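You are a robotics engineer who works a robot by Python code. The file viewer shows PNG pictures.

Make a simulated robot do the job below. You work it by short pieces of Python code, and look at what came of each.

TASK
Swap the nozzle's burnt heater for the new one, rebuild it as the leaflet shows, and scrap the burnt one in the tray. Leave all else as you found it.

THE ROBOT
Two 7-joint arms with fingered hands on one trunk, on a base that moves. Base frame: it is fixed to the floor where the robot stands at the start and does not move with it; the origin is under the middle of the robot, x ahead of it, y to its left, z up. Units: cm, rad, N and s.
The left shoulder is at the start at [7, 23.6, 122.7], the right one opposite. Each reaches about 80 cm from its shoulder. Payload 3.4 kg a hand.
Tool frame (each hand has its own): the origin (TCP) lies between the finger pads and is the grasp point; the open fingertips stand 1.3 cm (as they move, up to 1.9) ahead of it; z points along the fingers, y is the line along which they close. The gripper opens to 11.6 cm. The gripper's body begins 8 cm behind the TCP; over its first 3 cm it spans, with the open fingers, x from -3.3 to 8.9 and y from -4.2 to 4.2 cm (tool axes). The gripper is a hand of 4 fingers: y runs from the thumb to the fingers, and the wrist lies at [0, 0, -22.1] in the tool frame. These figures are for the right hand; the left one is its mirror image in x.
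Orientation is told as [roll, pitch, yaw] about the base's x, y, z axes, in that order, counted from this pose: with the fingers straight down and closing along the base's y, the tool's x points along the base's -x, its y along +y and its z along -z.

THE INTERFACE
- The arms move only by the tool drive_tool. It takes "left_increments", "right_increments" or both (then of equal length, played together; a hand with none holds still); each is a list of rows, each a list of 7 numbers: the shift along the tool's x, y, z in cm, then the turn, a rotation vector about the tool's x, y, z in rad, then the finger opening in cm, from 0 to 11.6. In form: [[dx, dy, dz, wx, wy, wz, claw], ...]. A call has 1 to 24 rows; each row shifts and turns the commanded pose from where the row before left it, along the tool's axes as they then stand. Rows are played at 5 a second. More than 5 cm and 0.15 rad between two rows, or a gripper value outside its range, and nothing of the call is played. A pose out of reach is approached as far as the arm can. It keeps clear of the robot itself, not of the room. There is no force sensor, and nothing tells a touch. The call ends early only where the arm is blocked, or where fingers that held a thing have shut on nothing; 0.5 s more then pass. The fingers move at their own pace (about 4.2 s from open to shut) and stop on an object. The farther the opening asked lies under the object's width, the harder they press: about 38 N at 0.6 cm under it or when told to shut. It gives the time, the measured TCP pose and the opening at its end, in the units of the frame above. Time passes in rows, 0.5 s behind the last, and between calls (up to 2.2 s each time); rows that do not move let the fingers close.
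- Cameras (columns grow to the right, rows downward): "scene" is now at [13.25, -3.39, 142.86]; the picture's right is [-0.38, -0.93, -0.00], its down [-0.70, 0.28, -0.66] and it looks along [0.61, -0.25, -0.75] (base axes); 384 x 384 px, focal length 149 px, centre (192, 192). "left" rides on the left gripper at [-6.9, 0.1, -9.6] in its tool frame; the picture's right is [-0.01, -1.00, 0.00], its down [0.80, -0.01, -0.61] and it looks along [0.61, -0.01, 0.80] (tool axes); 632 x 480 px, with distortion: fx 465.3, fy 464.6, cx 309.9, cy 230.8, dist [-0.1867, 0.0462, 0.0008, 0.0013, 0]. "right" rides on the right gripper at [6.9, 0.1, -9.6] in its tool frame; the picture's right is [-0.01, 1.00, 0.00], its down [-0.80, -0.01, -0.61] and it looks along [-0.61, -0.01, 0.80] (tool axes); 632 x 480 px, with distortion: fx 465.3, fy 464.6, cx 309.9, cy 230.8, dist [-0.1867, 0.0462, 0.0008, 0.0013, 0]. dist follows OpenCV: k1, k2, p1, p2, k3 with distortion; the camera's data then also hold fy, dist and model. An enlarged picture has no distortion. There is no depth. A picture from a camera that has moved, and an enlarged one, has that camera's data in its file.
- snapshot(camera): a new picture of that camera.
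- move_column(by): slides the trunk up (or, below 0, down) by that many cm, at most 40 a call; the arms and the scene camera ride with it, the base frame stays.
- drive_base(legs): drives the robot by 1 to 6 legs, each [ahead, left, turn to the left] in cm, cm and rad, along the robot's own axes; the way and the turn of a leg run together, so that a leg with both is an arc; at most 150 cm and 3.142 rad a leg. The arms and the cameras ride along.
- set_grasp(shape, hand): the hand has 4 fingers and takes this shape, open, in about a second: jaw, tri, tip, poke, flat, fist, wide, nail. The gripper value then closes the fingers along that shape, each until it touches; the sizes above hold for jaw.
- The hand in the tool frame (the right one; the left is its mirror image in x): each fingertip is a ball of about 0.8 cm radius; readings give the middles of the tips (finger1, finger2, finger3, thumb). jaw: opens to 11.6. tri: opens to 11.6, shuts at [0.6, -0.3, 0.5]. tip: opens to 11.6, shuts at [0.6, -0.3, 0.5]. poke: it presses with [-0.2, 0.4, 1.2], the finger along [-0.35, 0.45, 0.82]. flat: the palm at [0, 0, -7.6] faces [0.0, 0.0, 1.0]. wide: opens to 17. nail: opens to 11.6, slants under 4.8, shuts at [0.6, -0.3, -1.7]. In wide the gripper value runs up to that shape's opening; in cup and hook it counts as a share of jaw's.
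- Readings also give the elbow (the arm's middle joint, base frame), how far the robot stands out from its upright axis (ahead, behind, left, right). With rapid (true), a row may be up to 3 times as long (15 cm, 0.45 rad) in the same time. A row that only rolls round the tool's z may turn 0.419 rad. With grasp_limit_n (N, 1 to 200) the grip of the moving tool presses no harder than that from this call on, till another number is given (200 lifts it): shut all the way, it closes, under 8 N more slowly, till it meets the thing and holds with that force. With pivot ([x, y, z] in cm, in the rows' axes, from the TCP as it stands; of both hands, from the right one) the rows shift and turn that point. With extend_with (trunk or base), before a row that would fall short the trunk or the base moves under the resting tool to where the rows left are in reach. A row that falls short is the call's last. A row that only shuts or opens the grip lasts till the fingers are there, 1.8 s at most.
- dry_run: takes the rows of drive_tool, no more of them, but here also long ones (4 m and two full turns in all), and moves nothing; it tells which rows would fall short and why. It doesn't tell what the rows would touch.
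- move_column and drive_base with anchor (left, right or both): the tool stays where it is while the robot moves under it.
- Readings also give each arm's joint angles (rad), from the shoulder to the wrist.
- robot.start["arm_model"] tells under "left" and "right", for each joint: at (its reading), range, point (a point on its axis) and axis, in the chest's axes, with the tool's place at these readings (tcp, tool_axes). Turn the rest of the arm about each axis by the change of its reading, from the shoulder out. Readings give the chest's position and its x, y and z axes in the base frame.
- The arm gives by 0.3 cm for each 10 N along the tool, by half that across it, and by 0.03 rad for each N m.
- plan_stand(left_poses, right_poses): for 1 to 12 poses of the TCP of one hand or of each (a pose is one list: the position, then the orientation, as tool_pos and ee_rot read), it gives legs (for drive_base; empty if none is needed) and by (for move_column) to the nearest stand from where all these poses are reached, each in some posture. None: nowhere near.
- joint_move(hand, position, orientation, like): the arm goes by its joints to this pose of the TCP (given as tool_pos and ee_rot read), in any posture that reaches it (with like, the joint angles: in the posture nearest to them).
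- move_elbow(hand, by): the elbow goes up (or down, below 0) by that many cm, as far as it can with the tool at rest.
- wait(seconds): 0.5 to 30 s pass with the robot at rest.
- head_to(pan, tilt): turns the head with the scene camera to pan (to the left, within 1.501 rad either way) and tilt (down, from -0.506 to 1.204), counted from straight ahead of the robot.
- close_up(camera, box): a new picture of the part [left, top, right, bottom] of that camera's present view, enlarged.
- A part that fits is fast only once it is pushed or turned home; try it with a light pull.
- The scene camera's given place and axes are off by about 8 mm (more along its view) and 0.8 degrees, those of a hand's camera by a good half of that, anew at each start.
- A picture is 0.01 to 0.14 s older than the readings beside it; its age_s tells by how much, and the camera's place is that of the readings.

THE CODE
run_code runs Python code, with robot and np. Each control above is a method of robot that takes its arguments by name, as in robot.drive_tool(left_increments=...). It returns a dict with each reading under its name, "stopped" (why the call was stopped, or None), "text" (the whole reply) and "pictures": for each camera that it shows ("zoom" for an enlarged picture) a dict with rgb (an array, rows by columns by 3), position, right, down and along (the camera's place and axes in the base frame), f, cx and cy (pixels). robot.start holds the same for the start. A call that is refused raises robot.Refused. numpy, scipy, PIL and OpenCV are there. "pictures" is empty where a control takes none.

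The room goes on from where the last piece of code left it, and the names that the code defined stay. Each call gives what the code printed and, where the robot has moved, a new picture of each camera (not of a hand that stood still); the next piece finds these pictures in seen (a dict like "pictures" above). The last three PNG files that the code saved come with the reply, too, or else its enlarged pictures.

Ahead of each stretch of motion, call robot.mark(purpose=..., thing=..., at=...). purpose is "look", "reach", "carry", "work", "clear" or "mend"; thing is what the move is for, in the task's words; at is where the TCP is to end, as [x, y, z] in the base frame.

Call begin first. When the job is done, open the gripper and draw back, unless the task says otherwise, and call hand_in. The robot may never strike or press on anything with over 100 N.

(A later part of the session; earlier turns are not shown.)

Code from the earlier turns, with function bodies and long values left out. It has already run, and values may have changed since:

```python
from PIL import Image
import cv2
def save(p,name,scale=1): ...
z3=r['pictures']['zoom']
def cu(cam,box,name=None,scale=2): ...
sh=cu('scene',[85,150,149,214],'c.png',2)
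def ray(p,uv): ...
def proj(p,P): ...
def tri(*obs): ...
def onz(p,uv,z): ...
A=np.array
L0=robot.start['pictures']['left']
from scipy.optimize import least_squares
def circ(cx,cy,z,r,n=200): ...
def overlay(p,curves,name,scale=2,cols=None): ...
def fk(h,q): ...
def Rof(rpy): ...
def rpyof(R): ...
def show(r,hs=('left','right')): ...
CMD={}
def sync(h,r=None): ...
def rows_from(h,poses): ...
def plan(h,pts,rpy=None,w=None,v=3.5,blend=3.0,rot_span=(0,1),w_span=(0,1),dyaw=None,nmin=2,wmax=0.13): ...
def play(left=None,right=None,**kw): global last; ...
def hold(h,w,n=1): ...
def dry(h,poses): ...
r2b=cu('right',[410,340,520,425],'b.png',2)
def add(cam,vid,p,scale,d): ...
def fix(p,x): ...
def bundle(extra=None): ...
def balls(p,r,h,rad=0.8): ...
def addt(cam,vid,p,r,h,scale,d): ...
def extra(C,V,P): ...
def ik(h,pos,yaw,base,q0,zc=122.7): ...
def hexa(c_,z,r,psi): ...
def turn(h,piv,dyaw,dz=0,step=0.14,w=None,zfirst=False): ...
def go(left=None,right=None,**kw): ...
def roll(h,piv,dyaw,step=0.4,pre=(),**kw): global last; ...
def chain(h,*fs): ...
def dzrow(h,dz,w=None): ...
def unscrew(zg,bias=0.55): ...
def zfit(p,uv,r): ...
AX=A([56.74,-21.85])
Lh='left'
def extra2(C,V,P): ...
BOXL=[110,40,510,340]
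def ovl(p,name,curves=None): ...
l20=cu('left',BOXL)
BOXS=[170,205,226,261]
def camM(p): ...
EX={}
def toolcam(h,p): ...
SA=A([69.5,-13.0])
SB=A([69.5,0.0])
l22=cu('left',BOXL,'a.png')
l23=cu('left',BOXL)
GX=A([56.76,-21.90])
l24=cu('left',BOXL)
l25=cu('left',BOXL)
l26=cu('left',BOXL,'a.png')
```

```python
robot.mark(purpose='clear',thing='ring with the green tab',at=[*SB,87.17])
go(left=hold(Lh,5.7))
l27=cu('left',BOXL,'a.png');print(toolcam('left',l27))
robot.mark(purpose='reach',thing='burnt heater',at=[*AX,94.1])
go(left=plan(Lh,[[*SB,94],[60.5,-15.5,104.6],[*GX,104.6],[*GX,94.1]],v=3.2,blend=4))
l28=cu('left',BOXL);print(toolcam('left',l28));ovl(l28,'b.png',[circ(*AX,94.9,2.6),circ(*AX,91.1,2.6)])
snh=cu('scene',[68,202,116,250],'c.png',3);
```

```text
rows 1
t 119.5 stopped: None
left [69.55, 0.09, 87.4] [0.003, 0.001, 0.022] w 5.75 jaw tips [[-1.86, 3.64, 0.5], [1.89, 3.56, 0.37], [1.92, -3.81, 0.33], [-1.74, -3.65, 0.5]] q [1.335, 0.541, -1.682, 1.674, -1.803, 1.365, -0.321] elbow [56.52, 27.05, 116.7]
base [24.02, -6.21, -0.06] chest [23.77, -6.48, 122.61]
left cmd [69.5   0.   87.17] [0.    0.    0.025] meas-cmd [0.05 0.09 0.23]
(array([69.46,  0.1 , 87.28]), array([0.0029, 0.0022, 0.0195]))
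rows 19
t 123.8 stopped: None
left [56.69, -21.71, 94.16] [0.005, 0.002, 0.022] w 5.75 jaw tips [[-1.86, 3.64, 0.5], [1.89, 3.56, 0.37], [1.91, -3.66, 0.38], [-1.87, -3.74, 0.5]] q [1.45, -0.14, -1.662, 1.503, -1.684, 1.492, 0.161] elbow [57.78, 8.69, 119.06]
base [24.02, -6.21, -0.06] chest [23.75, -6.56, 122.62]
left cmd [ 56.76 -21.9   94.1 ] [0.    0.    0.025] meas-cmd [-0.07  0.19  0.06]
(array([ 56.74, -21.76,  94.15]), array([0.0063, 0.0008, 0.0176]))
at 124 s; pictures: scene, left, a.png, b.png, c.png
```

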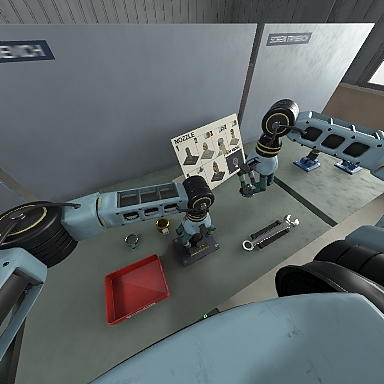

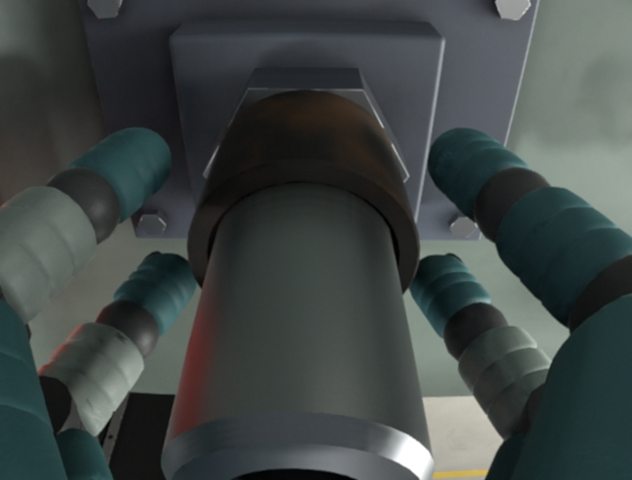

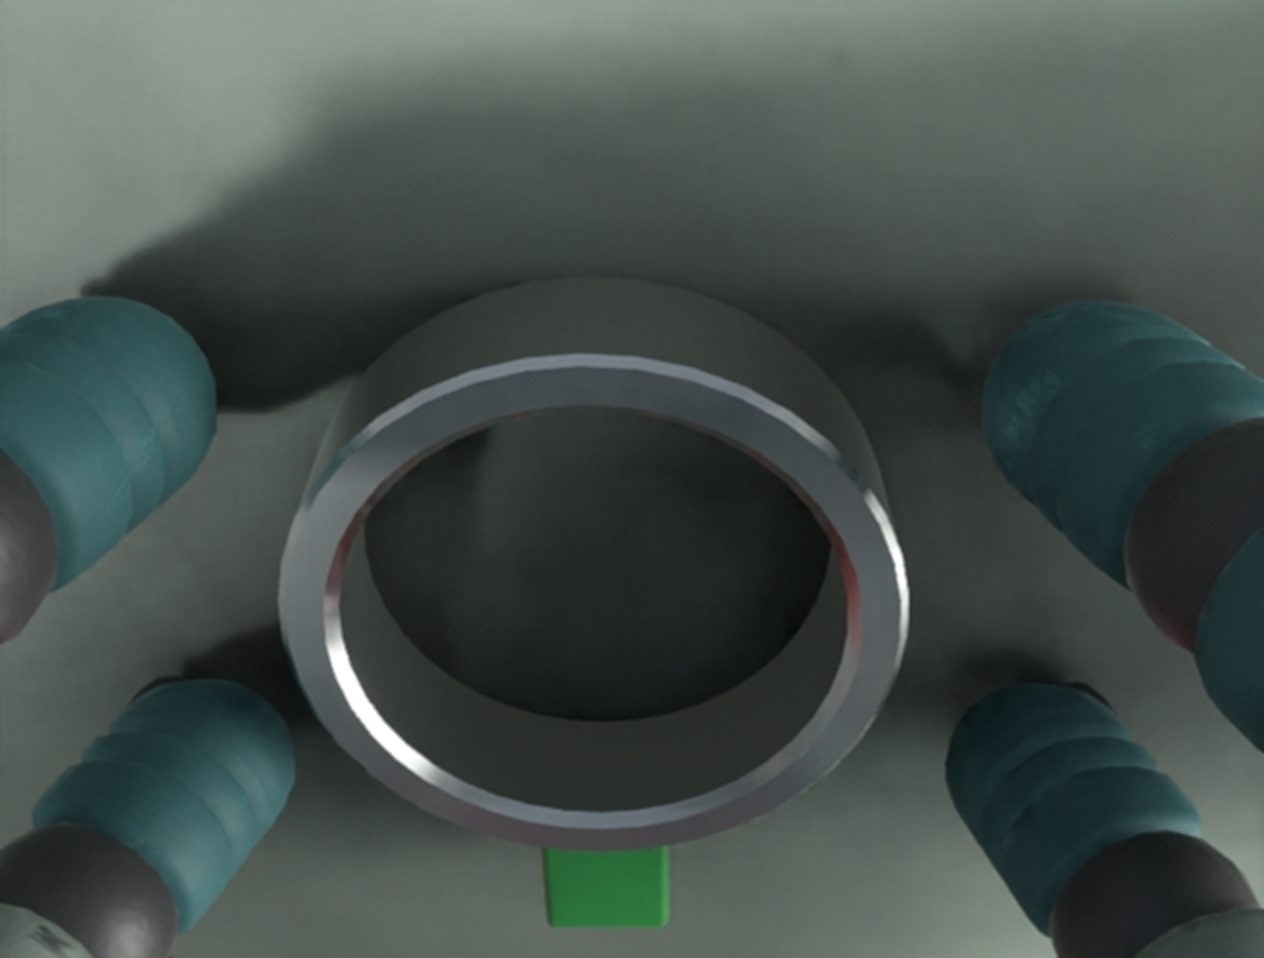

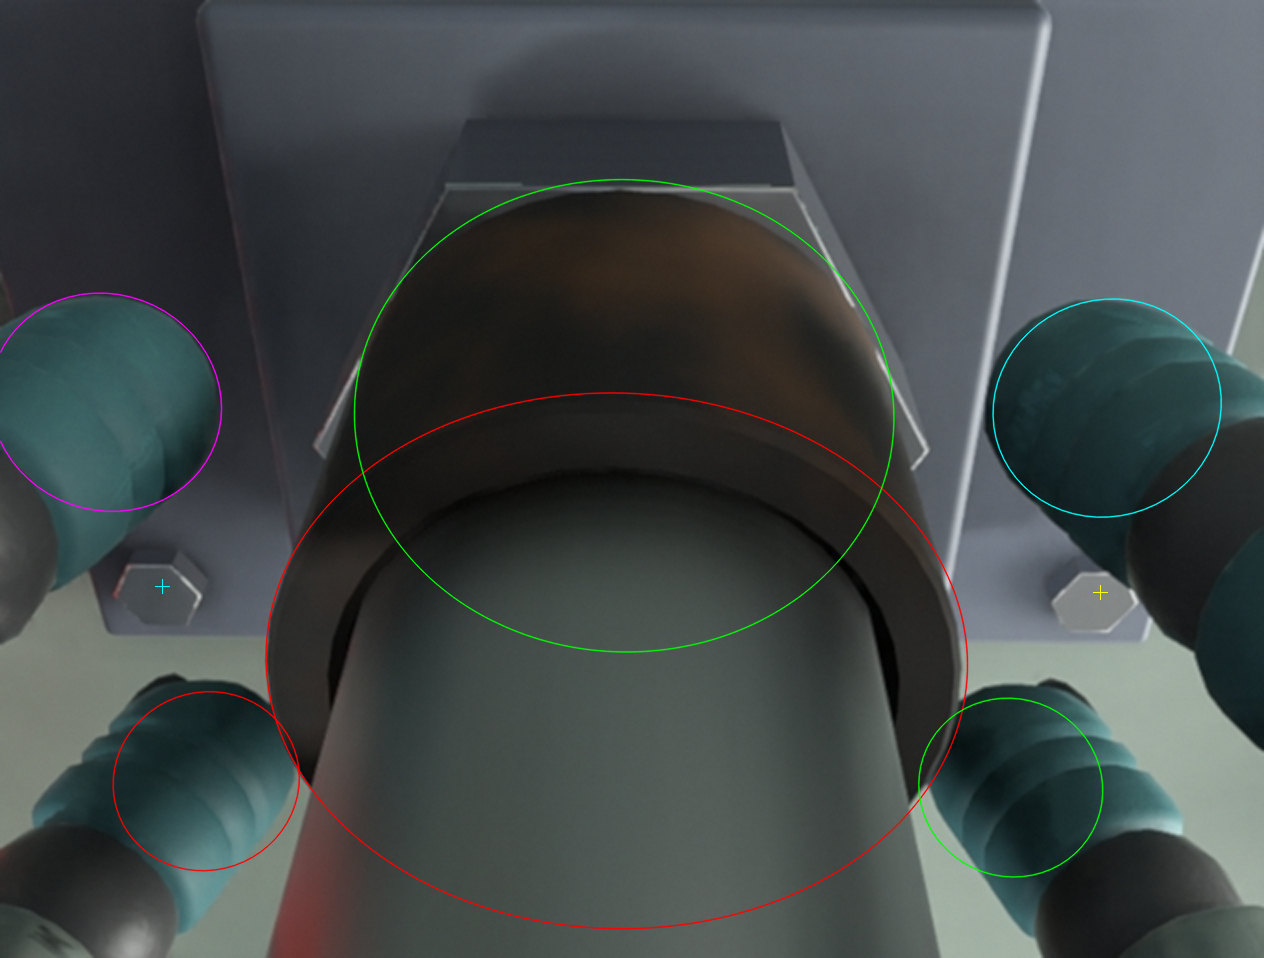

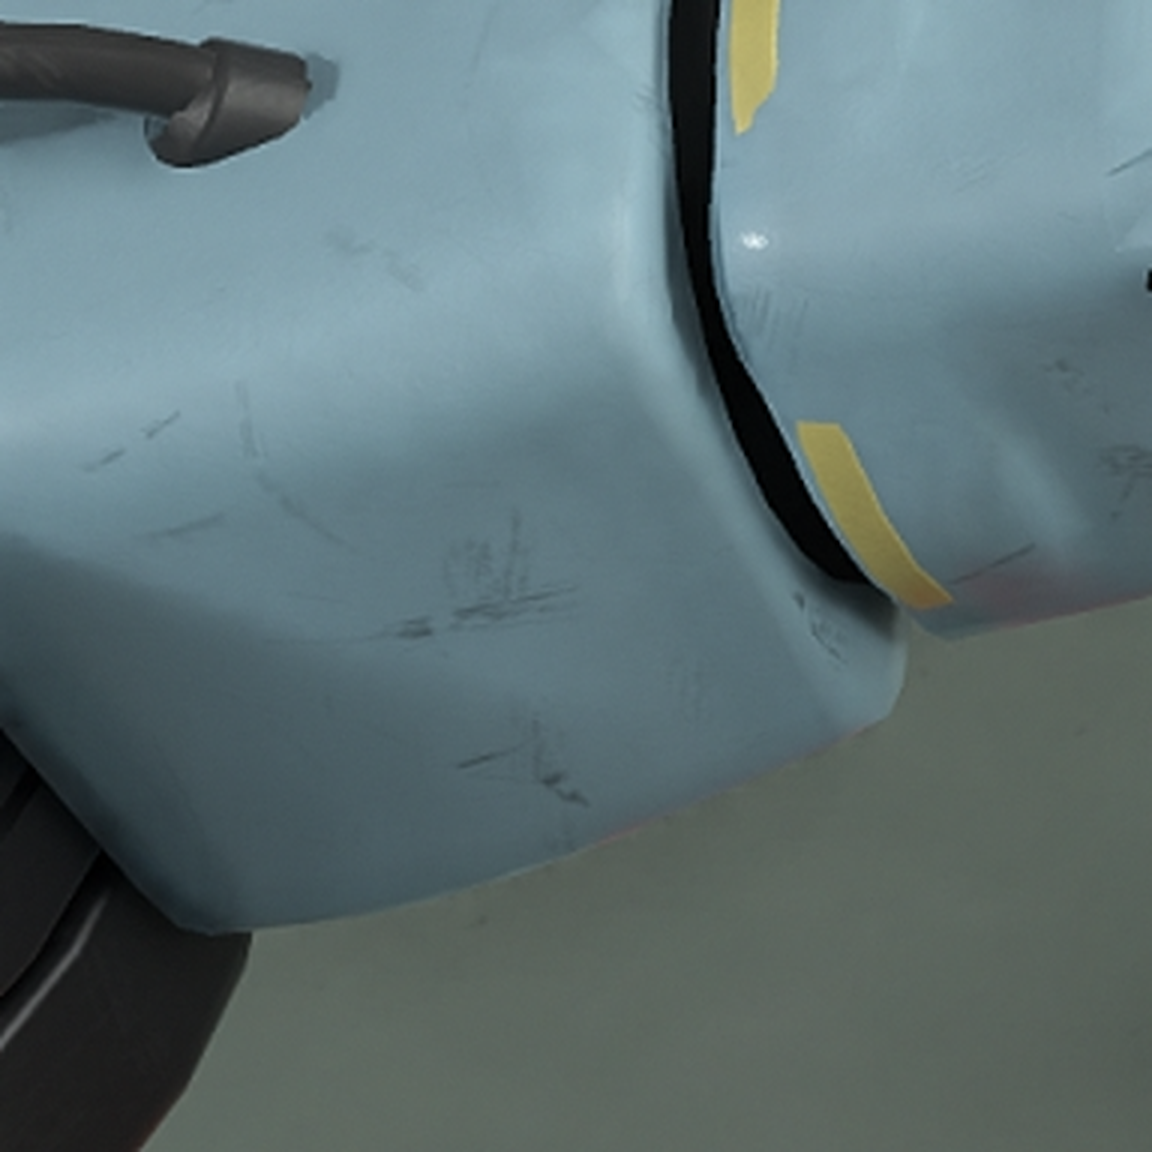

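```python
robot.mark(purpose='carry',thing='burnt heater',at=[*AX,104.1])
go(left=hold(Lh,3.1,2),grasp_limit_n=20)
l29=cu('left',BOXL);print(toolcam('left',l29))
go(left=plan(Lh,[[*GX,104.1]],v=1.5))
l30=cu('left',BOXL);print(toolcam('left',l30));ovl(l30,'b.png',[circ(*AX,100.1,1.8),circ(*AX,91.1,1.95)])
s30=cu('scene',BOXS)
snh=cu('scene',[68,202,116,250],'c.png',3);
stray=cu('scene',[95,240,185,330],'a.png',3);
```

```text
rows 2
t 125.2 stopped: None
left [56.74, -21.91, 94.12] [0.005, 0.001, 0.022] w 3.63 jaw tips [[-1.89, 2.29, 0.42], [2.02, 2.46, 0.4], [1.86, -2.51, 0.44], [-2.04, -2.41, 0.3]] q [1.45, -0.14, -1.662, 1.504, -1.684, 1.492, 0.162] elbow [57.78, 8.69, 119.06]
base [24.02, -6.21, -0.06] chest [23.77, -6.57, 122.62]
left cmd [ 56.76 -21.9   94.1 ] [0.    0.    0.025] meas-cmd [-0.02 -0.01  0.02]
(array([ 56.8 , -21.78,  94.17]), array([0.0052, 0.0024, 0.0173]))
rows 9
t 127.7 stopped: None
left [56.75, -21.8, 104.18] [0.005, 0.001, 0.022] w 3.65 jaw tips [[-1.89, 2.29, 0.42], [2.02, 2.46, 0.4], [1.86, -2.51, 0.44], [-1.88, -2.39, 0.34]] q [1.606, -0.138, -1.485, 1.52, -1.539, 1.656, 0.169] elbow [58.12, 8.33, 123.82]
base [24.02, -6.21, -0.06] chest [23.77, -6.56, 122.62]
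left cmd [ 56.76 -21.9  104.1 ] [0.    0.    0.025] meas-cmd [-0.01  0.1   0.08]
(array([ 56.83, -21.73, 104.13]), array([0.0055, 0.0001, 0.018 ]))
at 128 s; pictures: scene, left, b.png, c.png, a.png
```

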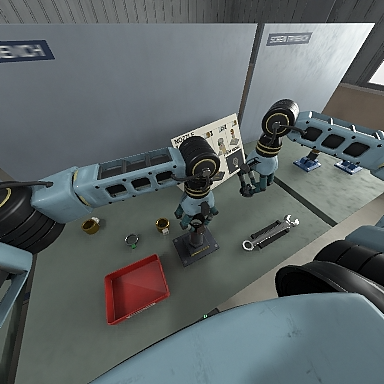

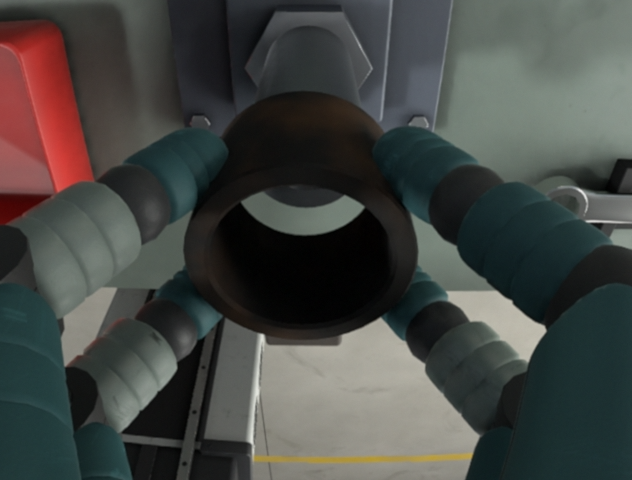

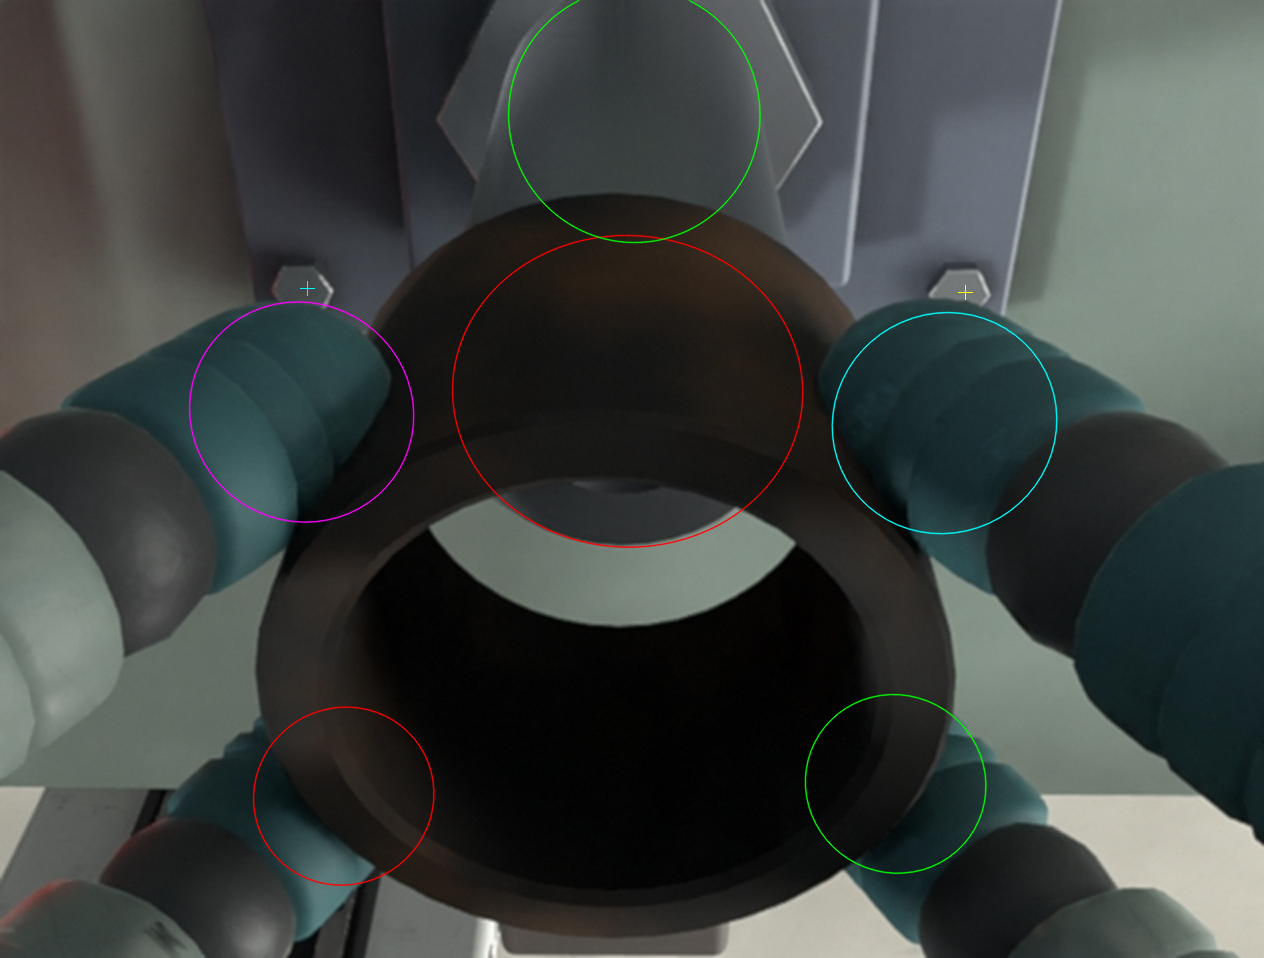

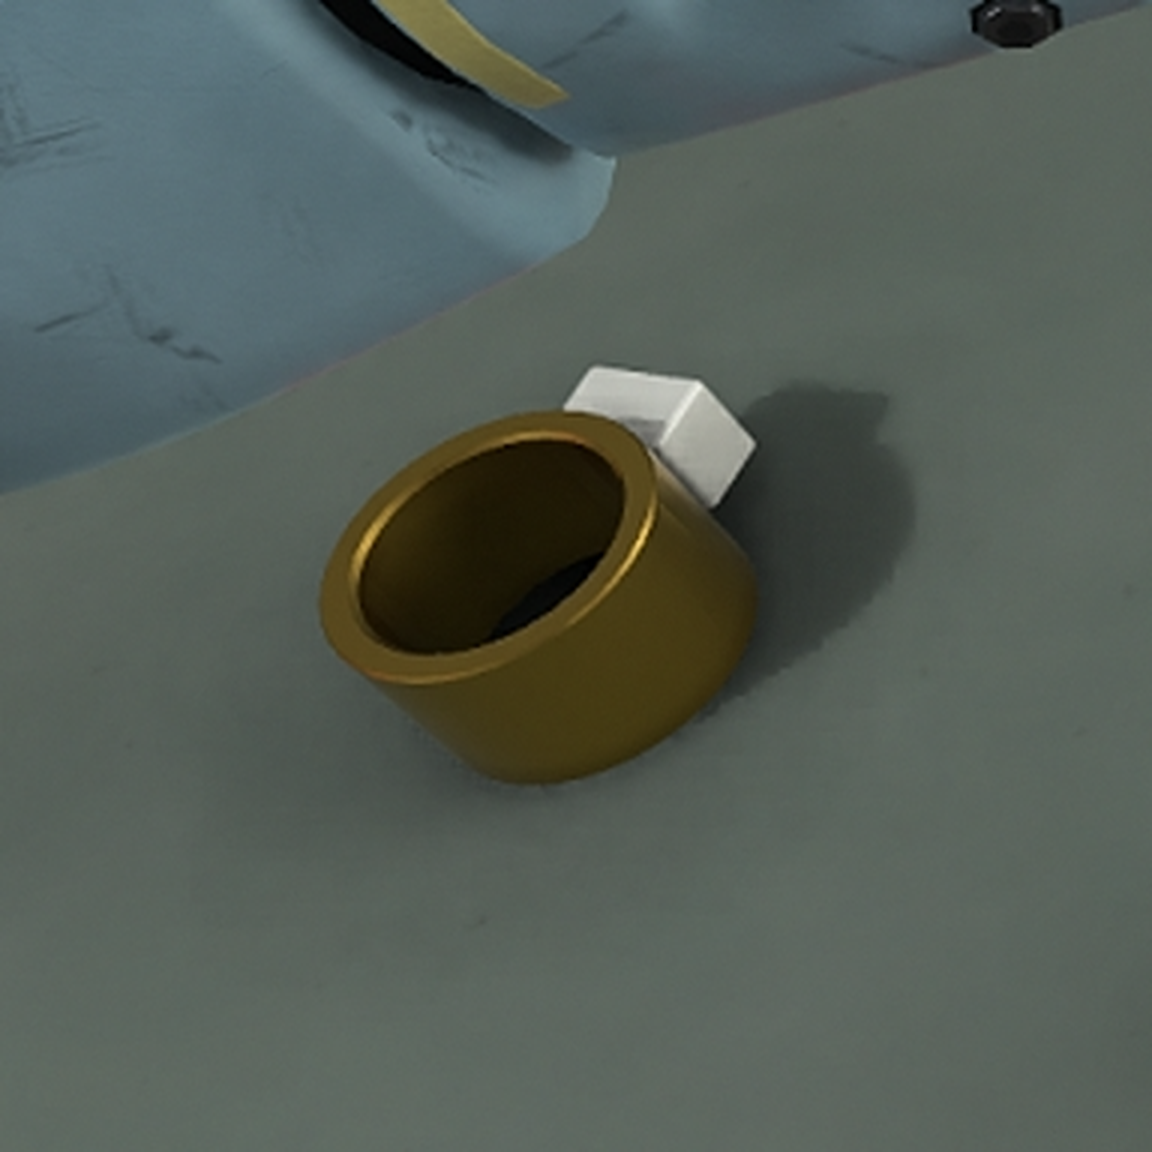

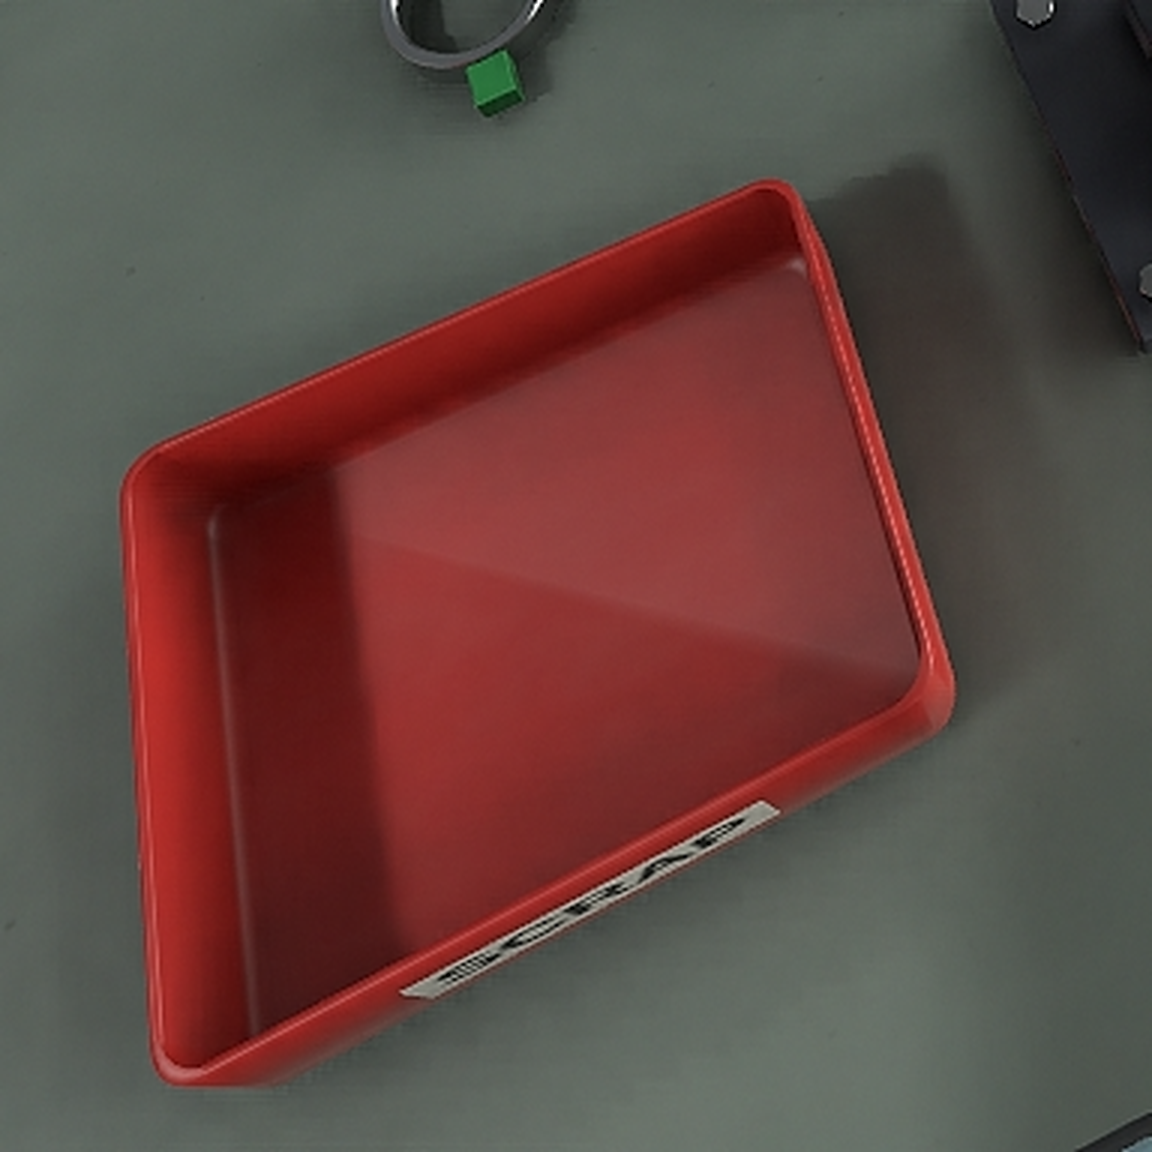

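```python
qt=fix(stray,'scene');qz=fix(z3,'scene');ql=fix(L0,'left')
for a_,b_,c_ in [((165,1075),(282,623),(204,165)),((922,697),(540,539),(458,170)),((784,183),(496,409),None),((128,472),(266,474),None)]:
    ob=[(qt,A(a_)/3),(qz,A(b_)/2)]+([(ql,c_)] if c_ else []);print(tri(*ob))
print('floor',tri((qt,A((214,522))/3),(qz,A((291,511))/2)),tri((qt,A((797,265))/3),(qz,A((497,453))/2)))
qn=fix(snh,'scene');qr=fix(r2b,'right');qs=fix(sh,'scene')
print('blk',tri((qn,A((700,381))/3),(qr,A((362,626))/2),(qs,A((387,312))/2)),tri((qn,A((596,367))/3),(qr,A((413,716))/2),(qs,A((345,307))/2)),tri((qn,A((755,444))/3),(qr,A((321,467))/2),(qs,A((407,346))/2)))
def fitcirc(pts):
    pts=A(pts)[:,:2];s=least_squares(lambda x:np.linalg.norm(pts-x[:2],axis=1)-x[2],[*pts.mean(0),2.5]);return s.x.round(2),np.abs(s.fun).max().round(2)
print(fitcirc([onz(qn,A(u)/3,89.65) for u in [(320,605),(345,525),(420,453),(545,410),(625,428),(658,497),(612,598),(520,665),(420,686),(345,663)]]))
```

```text
(array([45.91,  9.49, 91.14]), [0.11, 0.13, 0.05])
(array([45.5 , -6.96, 91.  ]), [0.28, 0.2, 0.12])
(array([57.73, -7.29, 91.17]), [0.06, 0.06])
(array([58.12,  9.29, 91.14]), [0.11, 0.11])
floor (array([57.77,  9.02, 86.71]), [0.08, 0.08]) (array([57.38, -6.6 , 86.4 ]), [0.01, 0.01])
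blk (array([84.44, 11.27, 88.9 ]), [0.05, 0.07, 0.09]) (array([85.63, 13.  , 88.85]), [0.09, 0.06, 0.11]) (array([84.33, 11.18, 86.9 ]), [0.01, 0.04, 0.03])
(array([81.82, 14.27,  2.65]), np.float64(0.07))
at 128 s; pictures: none, as the robot has not moved
```

```python
TR=A([53.0,1.0])
robot.mark(purpose='carry',thing='burnt heater',at=[*TR,89.3])
go(left=plan(Lh,[[55,-10,104.1],[*TR,99.5],[*TR,89.3]],v=3.0,blend=4.5,nmin=17))
l31=cu('left',BOXL,'a.png');print(toolcam('left',l31))
cu('scene',[95,240,185,330],'c.png',2);
```

```text
rows 17
t 131.7 stopped: None
left [52.99, 1.19, 89.52] [0.005, 0.002, 0.022] w 3.63 jaw tips [[-1.97, 2.31, 0.33], [2.02, 2.46, 0.4], [1.86, -2.51, 0.44], [-1.88, -2.39, 0.34]] q [1.304, 0.709, -1.749, 2.321, -1.96, 1.463, 0.162] elbow [54.36, 31.25, 116.18]
base [24.02, -6.21, -0.06] chest [23.73, -6.53, 122.66]
left cmd [53.   1.  89.3] [0.    0.    0.025] meas-cmd [-0.01  0.19  0.22]
(array([53.07,  1.11, 89.33]), array([0.0061, 0.0026, 0.0189]))
at 132 s; pictures: scene, left, a.png, c.png
```

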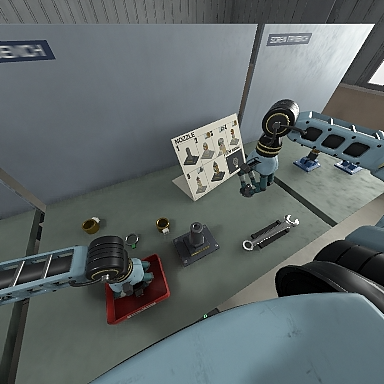

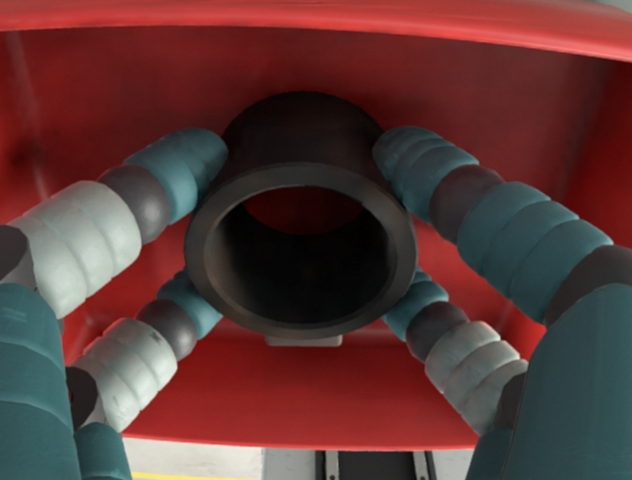

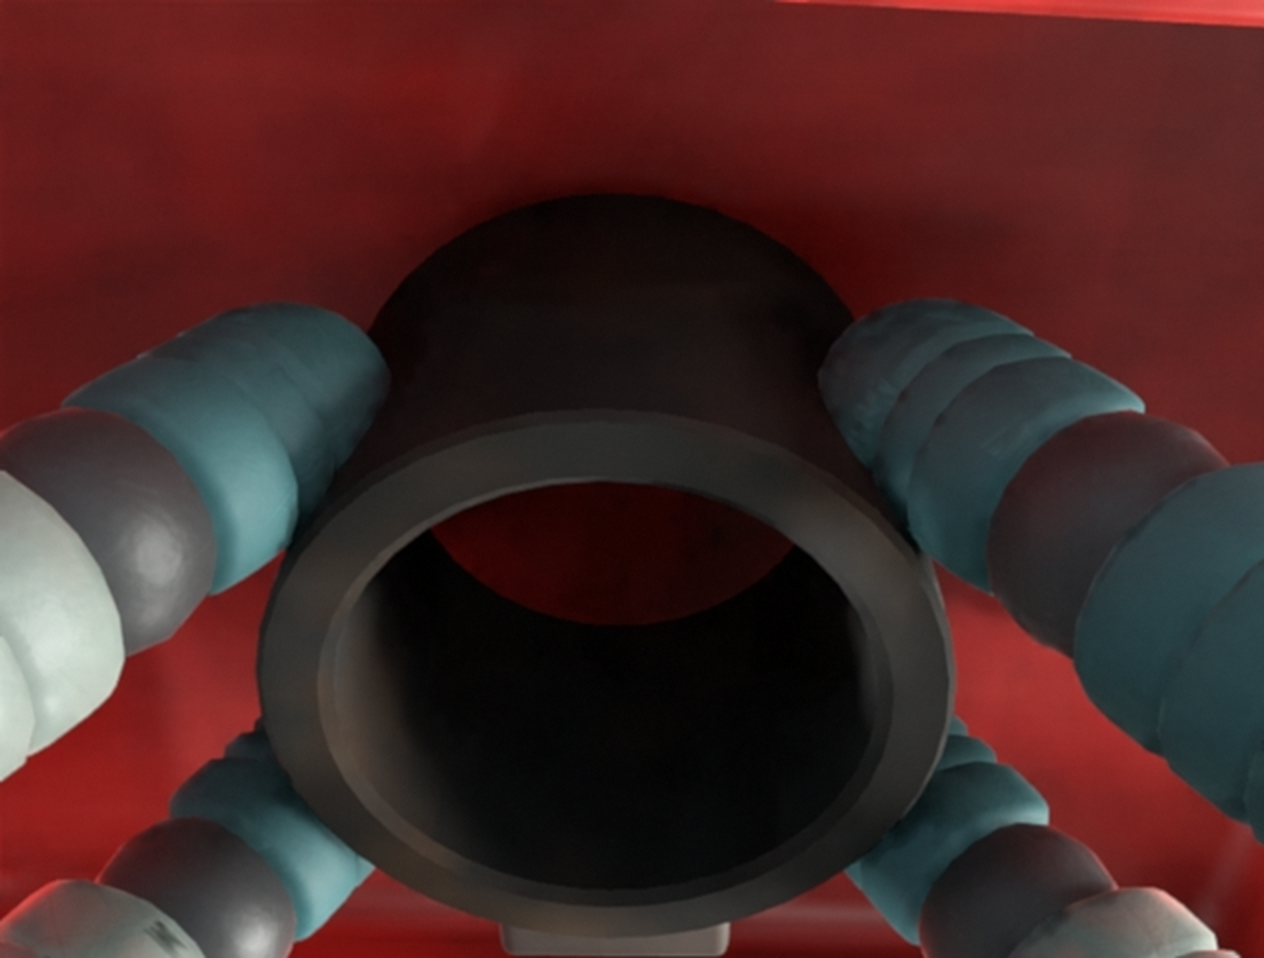

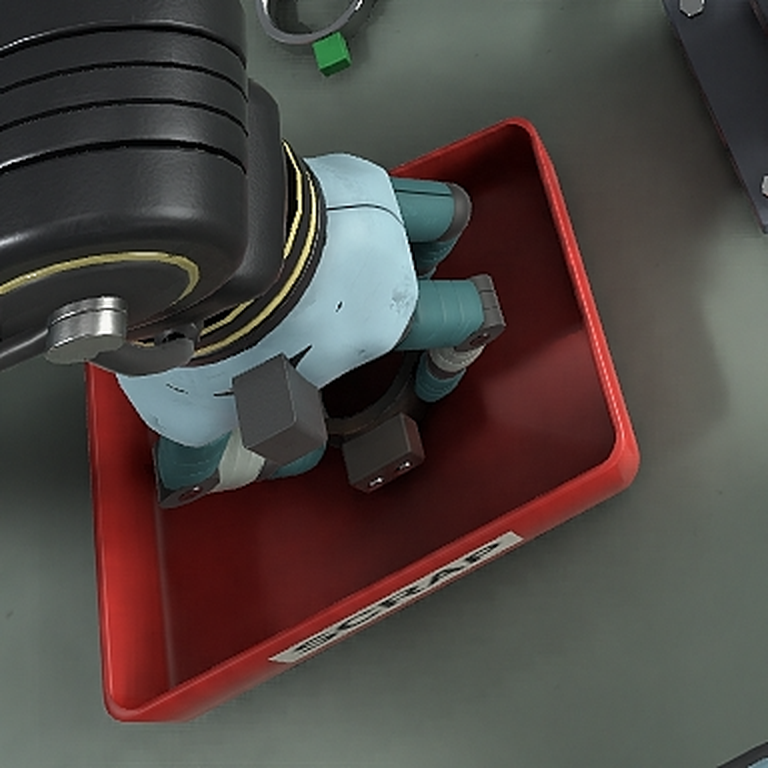

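```python
robot.mark(purpose='clear',thing='burnt heater',at=[*TR,89.3])
go(left=hold(Lh,5.5))
l32=cu('left',BOXL,'a.png',1)
NH=A([81.82,14.27]);YN=2.548
robot.mark(purpose='reach',thing='new heater',at=[*NH,92.6])
go(left=plan(Lh,[[*TR,97.5],[*NH,97.5],[*NH,92.6]],rpy=[0,0,YN],w=6.0,v=3.2,blend=4.5,rot_span=(0.16,1),w_span=(0.3,0.4),wmax=0.149))
l33=cu('left',BOXL);print(toolcam('left',l33))
def blk(c_,ang,z):
    Rz=A([[np.cos(ang),-np.sin(ang)],[np.sin(ang),np.cos(ang)]]);return A([[*(c_+Rz@A(u)),z] for u in [(2.4,1.07),(3.95,1.07),(3.95,-1.07),(2.4,-1.07)]])
ovl(l33,'b.png',[circ(*NH,89.65,2.6),circ(*NH,85.87,2.6),blk(NH,YN+np.pi,88.85)])
```

```text
rows 1
t 132.8 stopped: None
left [53.0, 1.14, 89.49] [0.005, 0.002, 0.022] w 5.57 jaw tips [[-1.97, 3.59, 0.53], [1.91, 3.62, 0.51], [1.9, -3.57, 0.36], [-1.73, -3.65, 0.43]] q [1.304, 0.707, -1.749, 2.32, -1.96, 1.461, 0.162] elbow [54.5, 31.17, 116.06]
base [24.02, -6.21, -0.06] chest [23.72, -6.53, 122.67]
left cmd [53.   1.  89.3] [0.    0.    0.025] meas-cmd [0.   0.14 0.19]
rows 24
t 138.0 stopped: None
left [81.8, 14.33, 92.7] [0.003, -0.005, 2.551] w 5.91 jaw tips [[-1.83, 3.78, 0.44], [1.87, 3.67, 0.3], [1.91, -3.8, 0.53], [-1.83, -3.81, 0.38]] q [1.372, 0.661, -1.485, 1.236, -1.705, 1.485, 1.611] elbow [55.55, 30.04, 118.05]
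base [24.02, -6.21, -0.06] chest [23.87, -6.39, 122.41]
left cmd [81.82 14.27 92.6 ] [0.    0.    2.548] meas-cmd [-0.02  0.06  0.1 ]
(array([81.79, 14.13, 92.77]), array([ 0.004 , -0.0067,  2.547 ]))
at 138 s; pictures: scene, left, a.png, b.png
```

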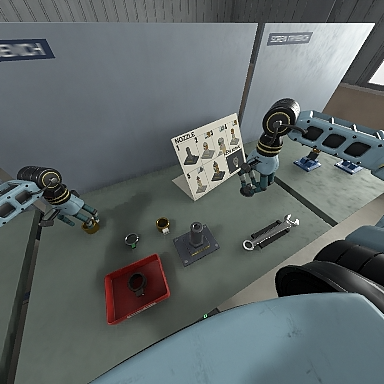

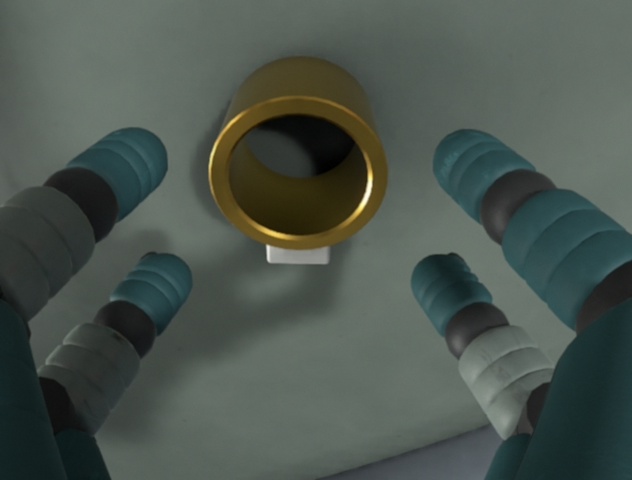

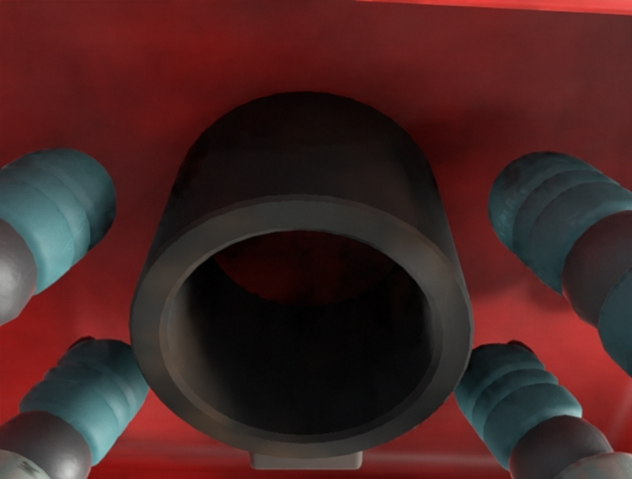

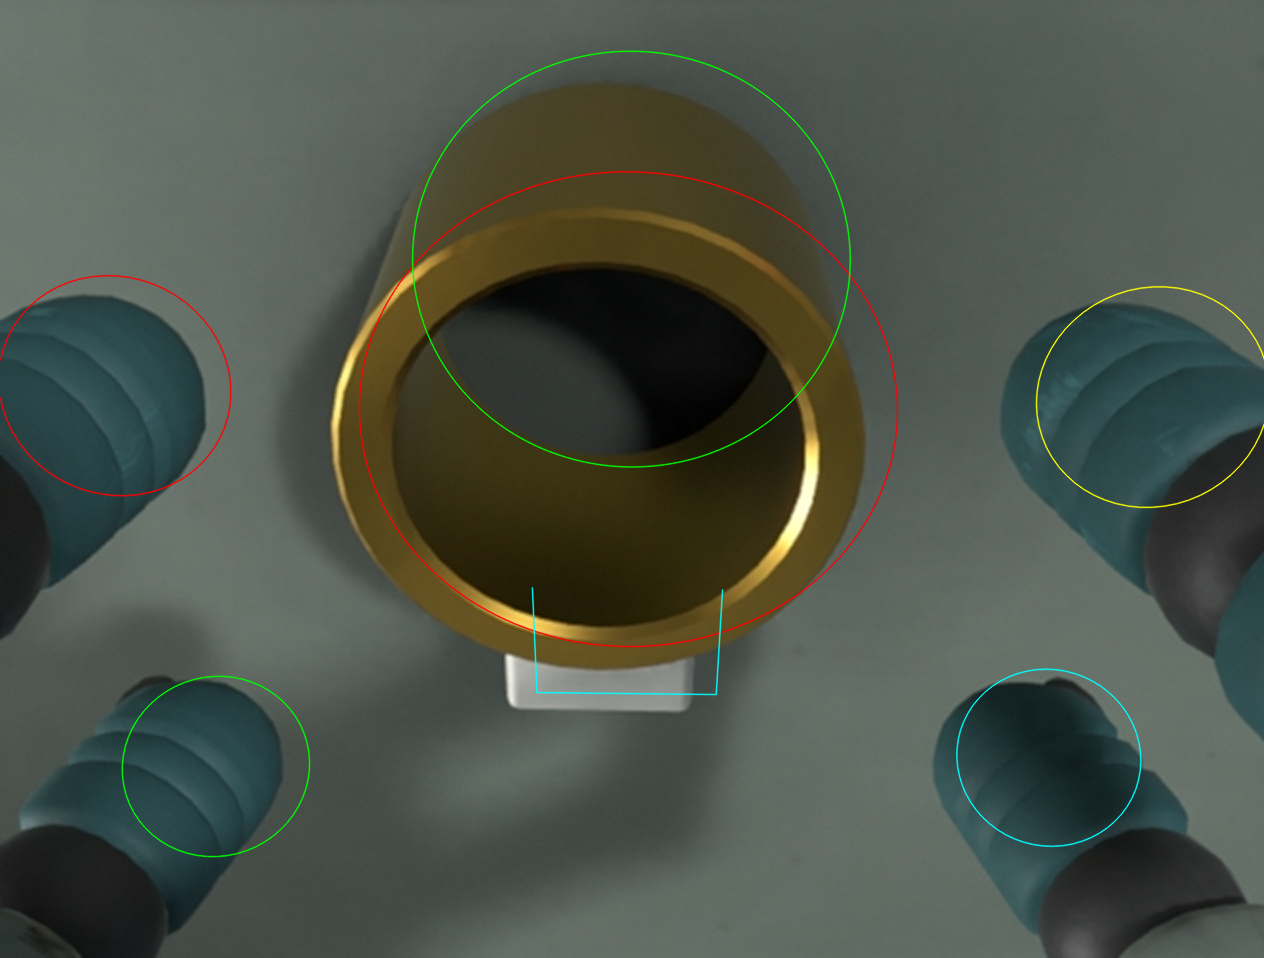

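```python
def atcmd(h,p,cmd=None):
    cp,cR,_=cmd or CMD[h];q=dict(p);q['position']=cp+cR@EX[h][0];q['right'],q['down'],q['along']=(cR@EX[h][1]).T;return fix(q,h)
ID=[np.zeros(3),Rof([0,0,0]),0]
def rimfit(p,pts,r,cmd=ID,z0=0):
    q=atcmd('left',p,cmd)
    def f(x):
        out=[]
        for u in pts:
            o,d=ray(q,A(u)/2);X=o+d*(x[2]-o[2])/d[2];out.append(np.linalg.norm(X[:2]-x[:2])-r)
        return out
    s=least_squares(f,[*cmd[0][:2],cmd[0][2]+z0]);return s.x.round(2),np.abs(s.fun).max().round(3)
print('held upper',rimfit(l20,[(240,695),(959,705),(600,439),(300,850),(905,850)],2.58))
print('held burnt',rimfit(l31,[(257,665),(955,675),(602,409),(610,937)],2.58))
pts=[(331,430),(865,440),(598,668),(600,207)]
print('new rel',rimfit(l33,pts,2.58,z0=-3));nh=rimfit(l33,pts,2.58,CMD[Lh],-3)[0];print(nh)
```

```text
held upper (array([-0.07,  0.03,  1.19]), np.float64(0.003))
held burnt (array([-0.07, -0.01,  0.81]), np.float64(0.004))
new rel (array([-0.2 ,  0.14, -2.97]), np.float64(0.004))
[81.91 14.05 89.63]
at 138 s; pictures: none, as the robot has not moved
```

```python
NG=A([81.86,14.09])
robot.mark(purpose='reach',thing='new heater',at=[*NG,88.8])
go(left=chain(Lh,lambda:plan(Lh,[[*NG,88.8]],v=1.5,w=5.6),lambda:hold(Lh,5.6),lambda:hold(Lh,3.1,2)),grasp_limit_n=20)
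l34=cu('left',BOXL,'a.png')
```

```text
rows 7
t 140.9 stopped: None
left [81.88, 14.14, 88.8] [0.001, -0.005, 2.549] w 3.63 jaw tips [[-1.89, 2.43, 0.4], [1.94, 2.5, 0.45], [1.85, -2.43, 0.37], [-1.83, -2.37, 0.3]] q [1.309, 0.632, -1.504, 1.187, -1.731, 1.412, 1.597] elbow [55.84, 29.27, 116.45]
base [24.02, -6.21, -0.06] chest [23.89, -6.38, 122.4]
left cmd [81.86 14.09 88.8 ] [0.    0.    2.548] meas-cmd [0.02 0.05 0.  ]
at 141 s; pictures: scene, left, a.png
```

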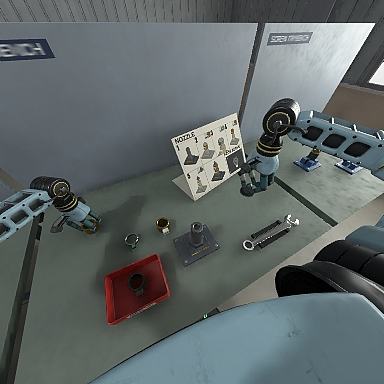

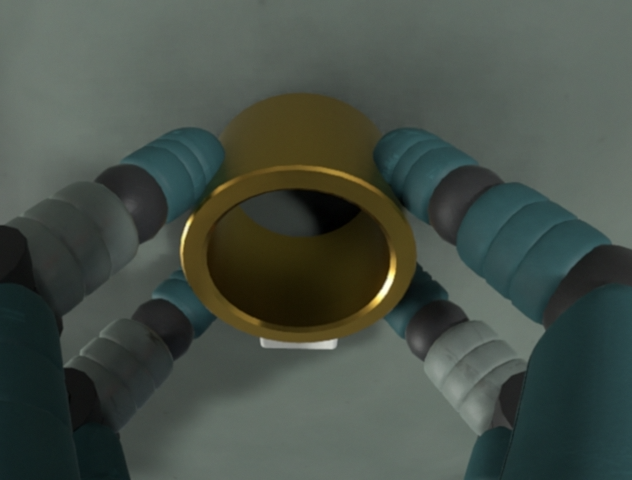

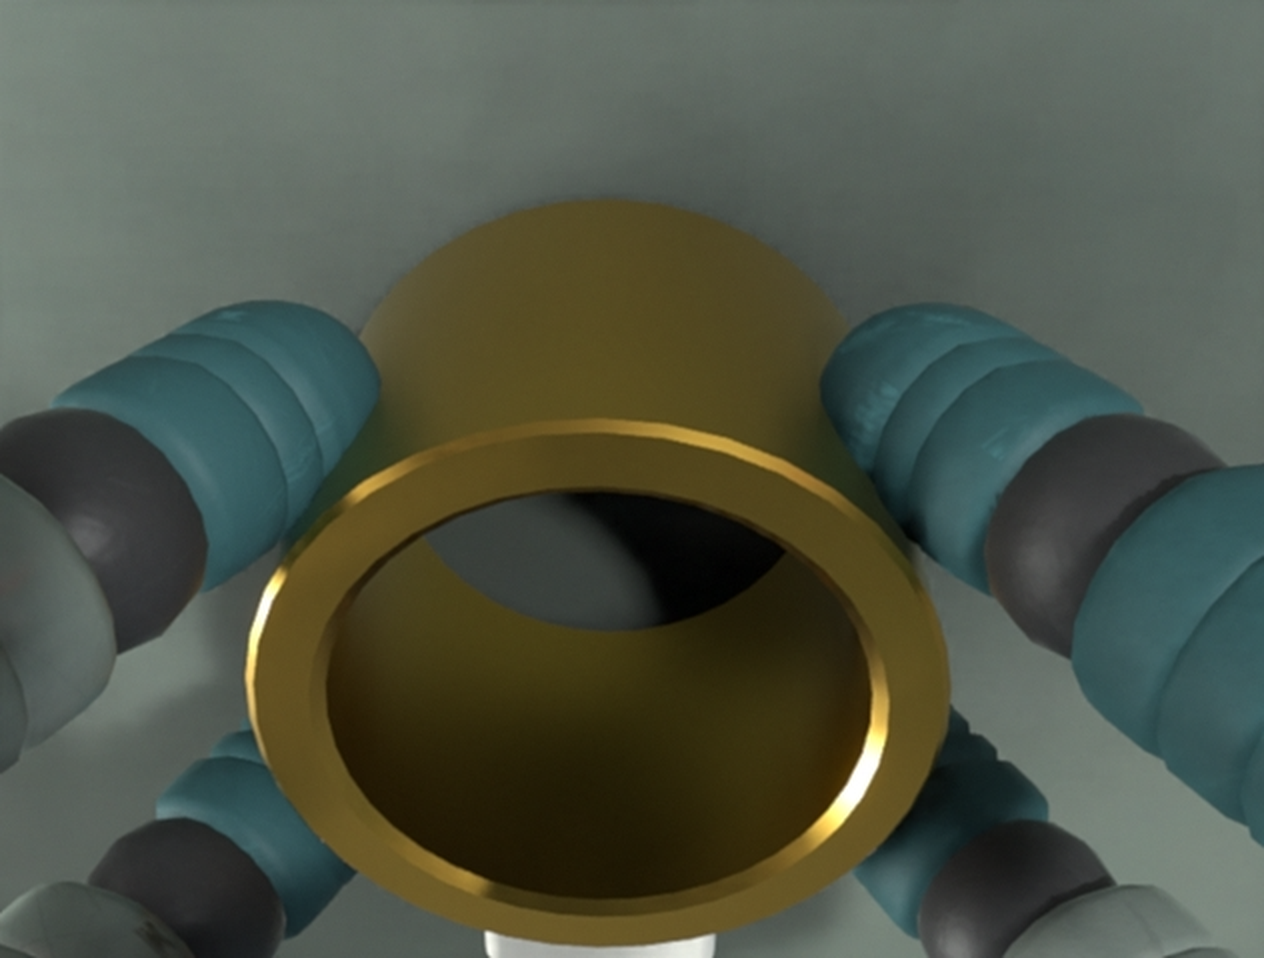

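```python
robot.mark(purpose='carry',thing='new heater',at=[*GX,103.8])
go(left=plan(Lh,[[*NG,95],[62,-14.4,105.3],[*GX,105.3],[*GX,103.8]],dyaw=0.039-YN,v=3.6,blend=4.5,rot_span=(0.08,0.94),wmax=0.149))
l35=cu('left',BOXL);print(toolcam('left',l35))
def side(p1,p2,name):
    a=cv2.resize(p1['rgb'],None,fx=2,fy=2,interpolation=cv2.INTER_CUBIC);b=cv2.resize(p2['rgb'],None,fx=2,fy=2,interpolation=cv2.INTER_CUBIC)
    e=cv2.Canny(cv2.GaussianBlur(b,(0,0),1.5),12,30)>0;a=a.copy();a[e]=(255,0,0);Image.fromarray(a).save(name)
side(l35,l20,'a.png');save(l35,'b.png',2)
s35=cu('scene',BOXS,'c.png',3)
```

```text
rows 24
t 147.2 stopped: None
left [56.85, -21.85, 103.92] [0.004, 0.002, 0.04] w 3.62 jaw tips [[-1.89, 2.43, 0.4], [1.86, 2.41, 0.32], [1.88, -2.41, 0.38], [-1.81, -2.3, 0.34]] q [1.581, -0.141, -1.471, 1.518, -1.566, 1.669, 0.187] elbow [58.08, 8.46, 123.06]
base [24.02, -6.21, -0.06] chest [23.77, -6.56, 122.46]
left cmd [ 56.76 -21.9  103.8 ] [0.    0.    0.039] meas-cmd [0.09 0.05 0.12]
(array([ 56.87, -21.85, 103.78]), array([0.0027, 0.0014, 0.0356]))
at 147 s; pictures: scene, left, a.png, b.png, c.png
```

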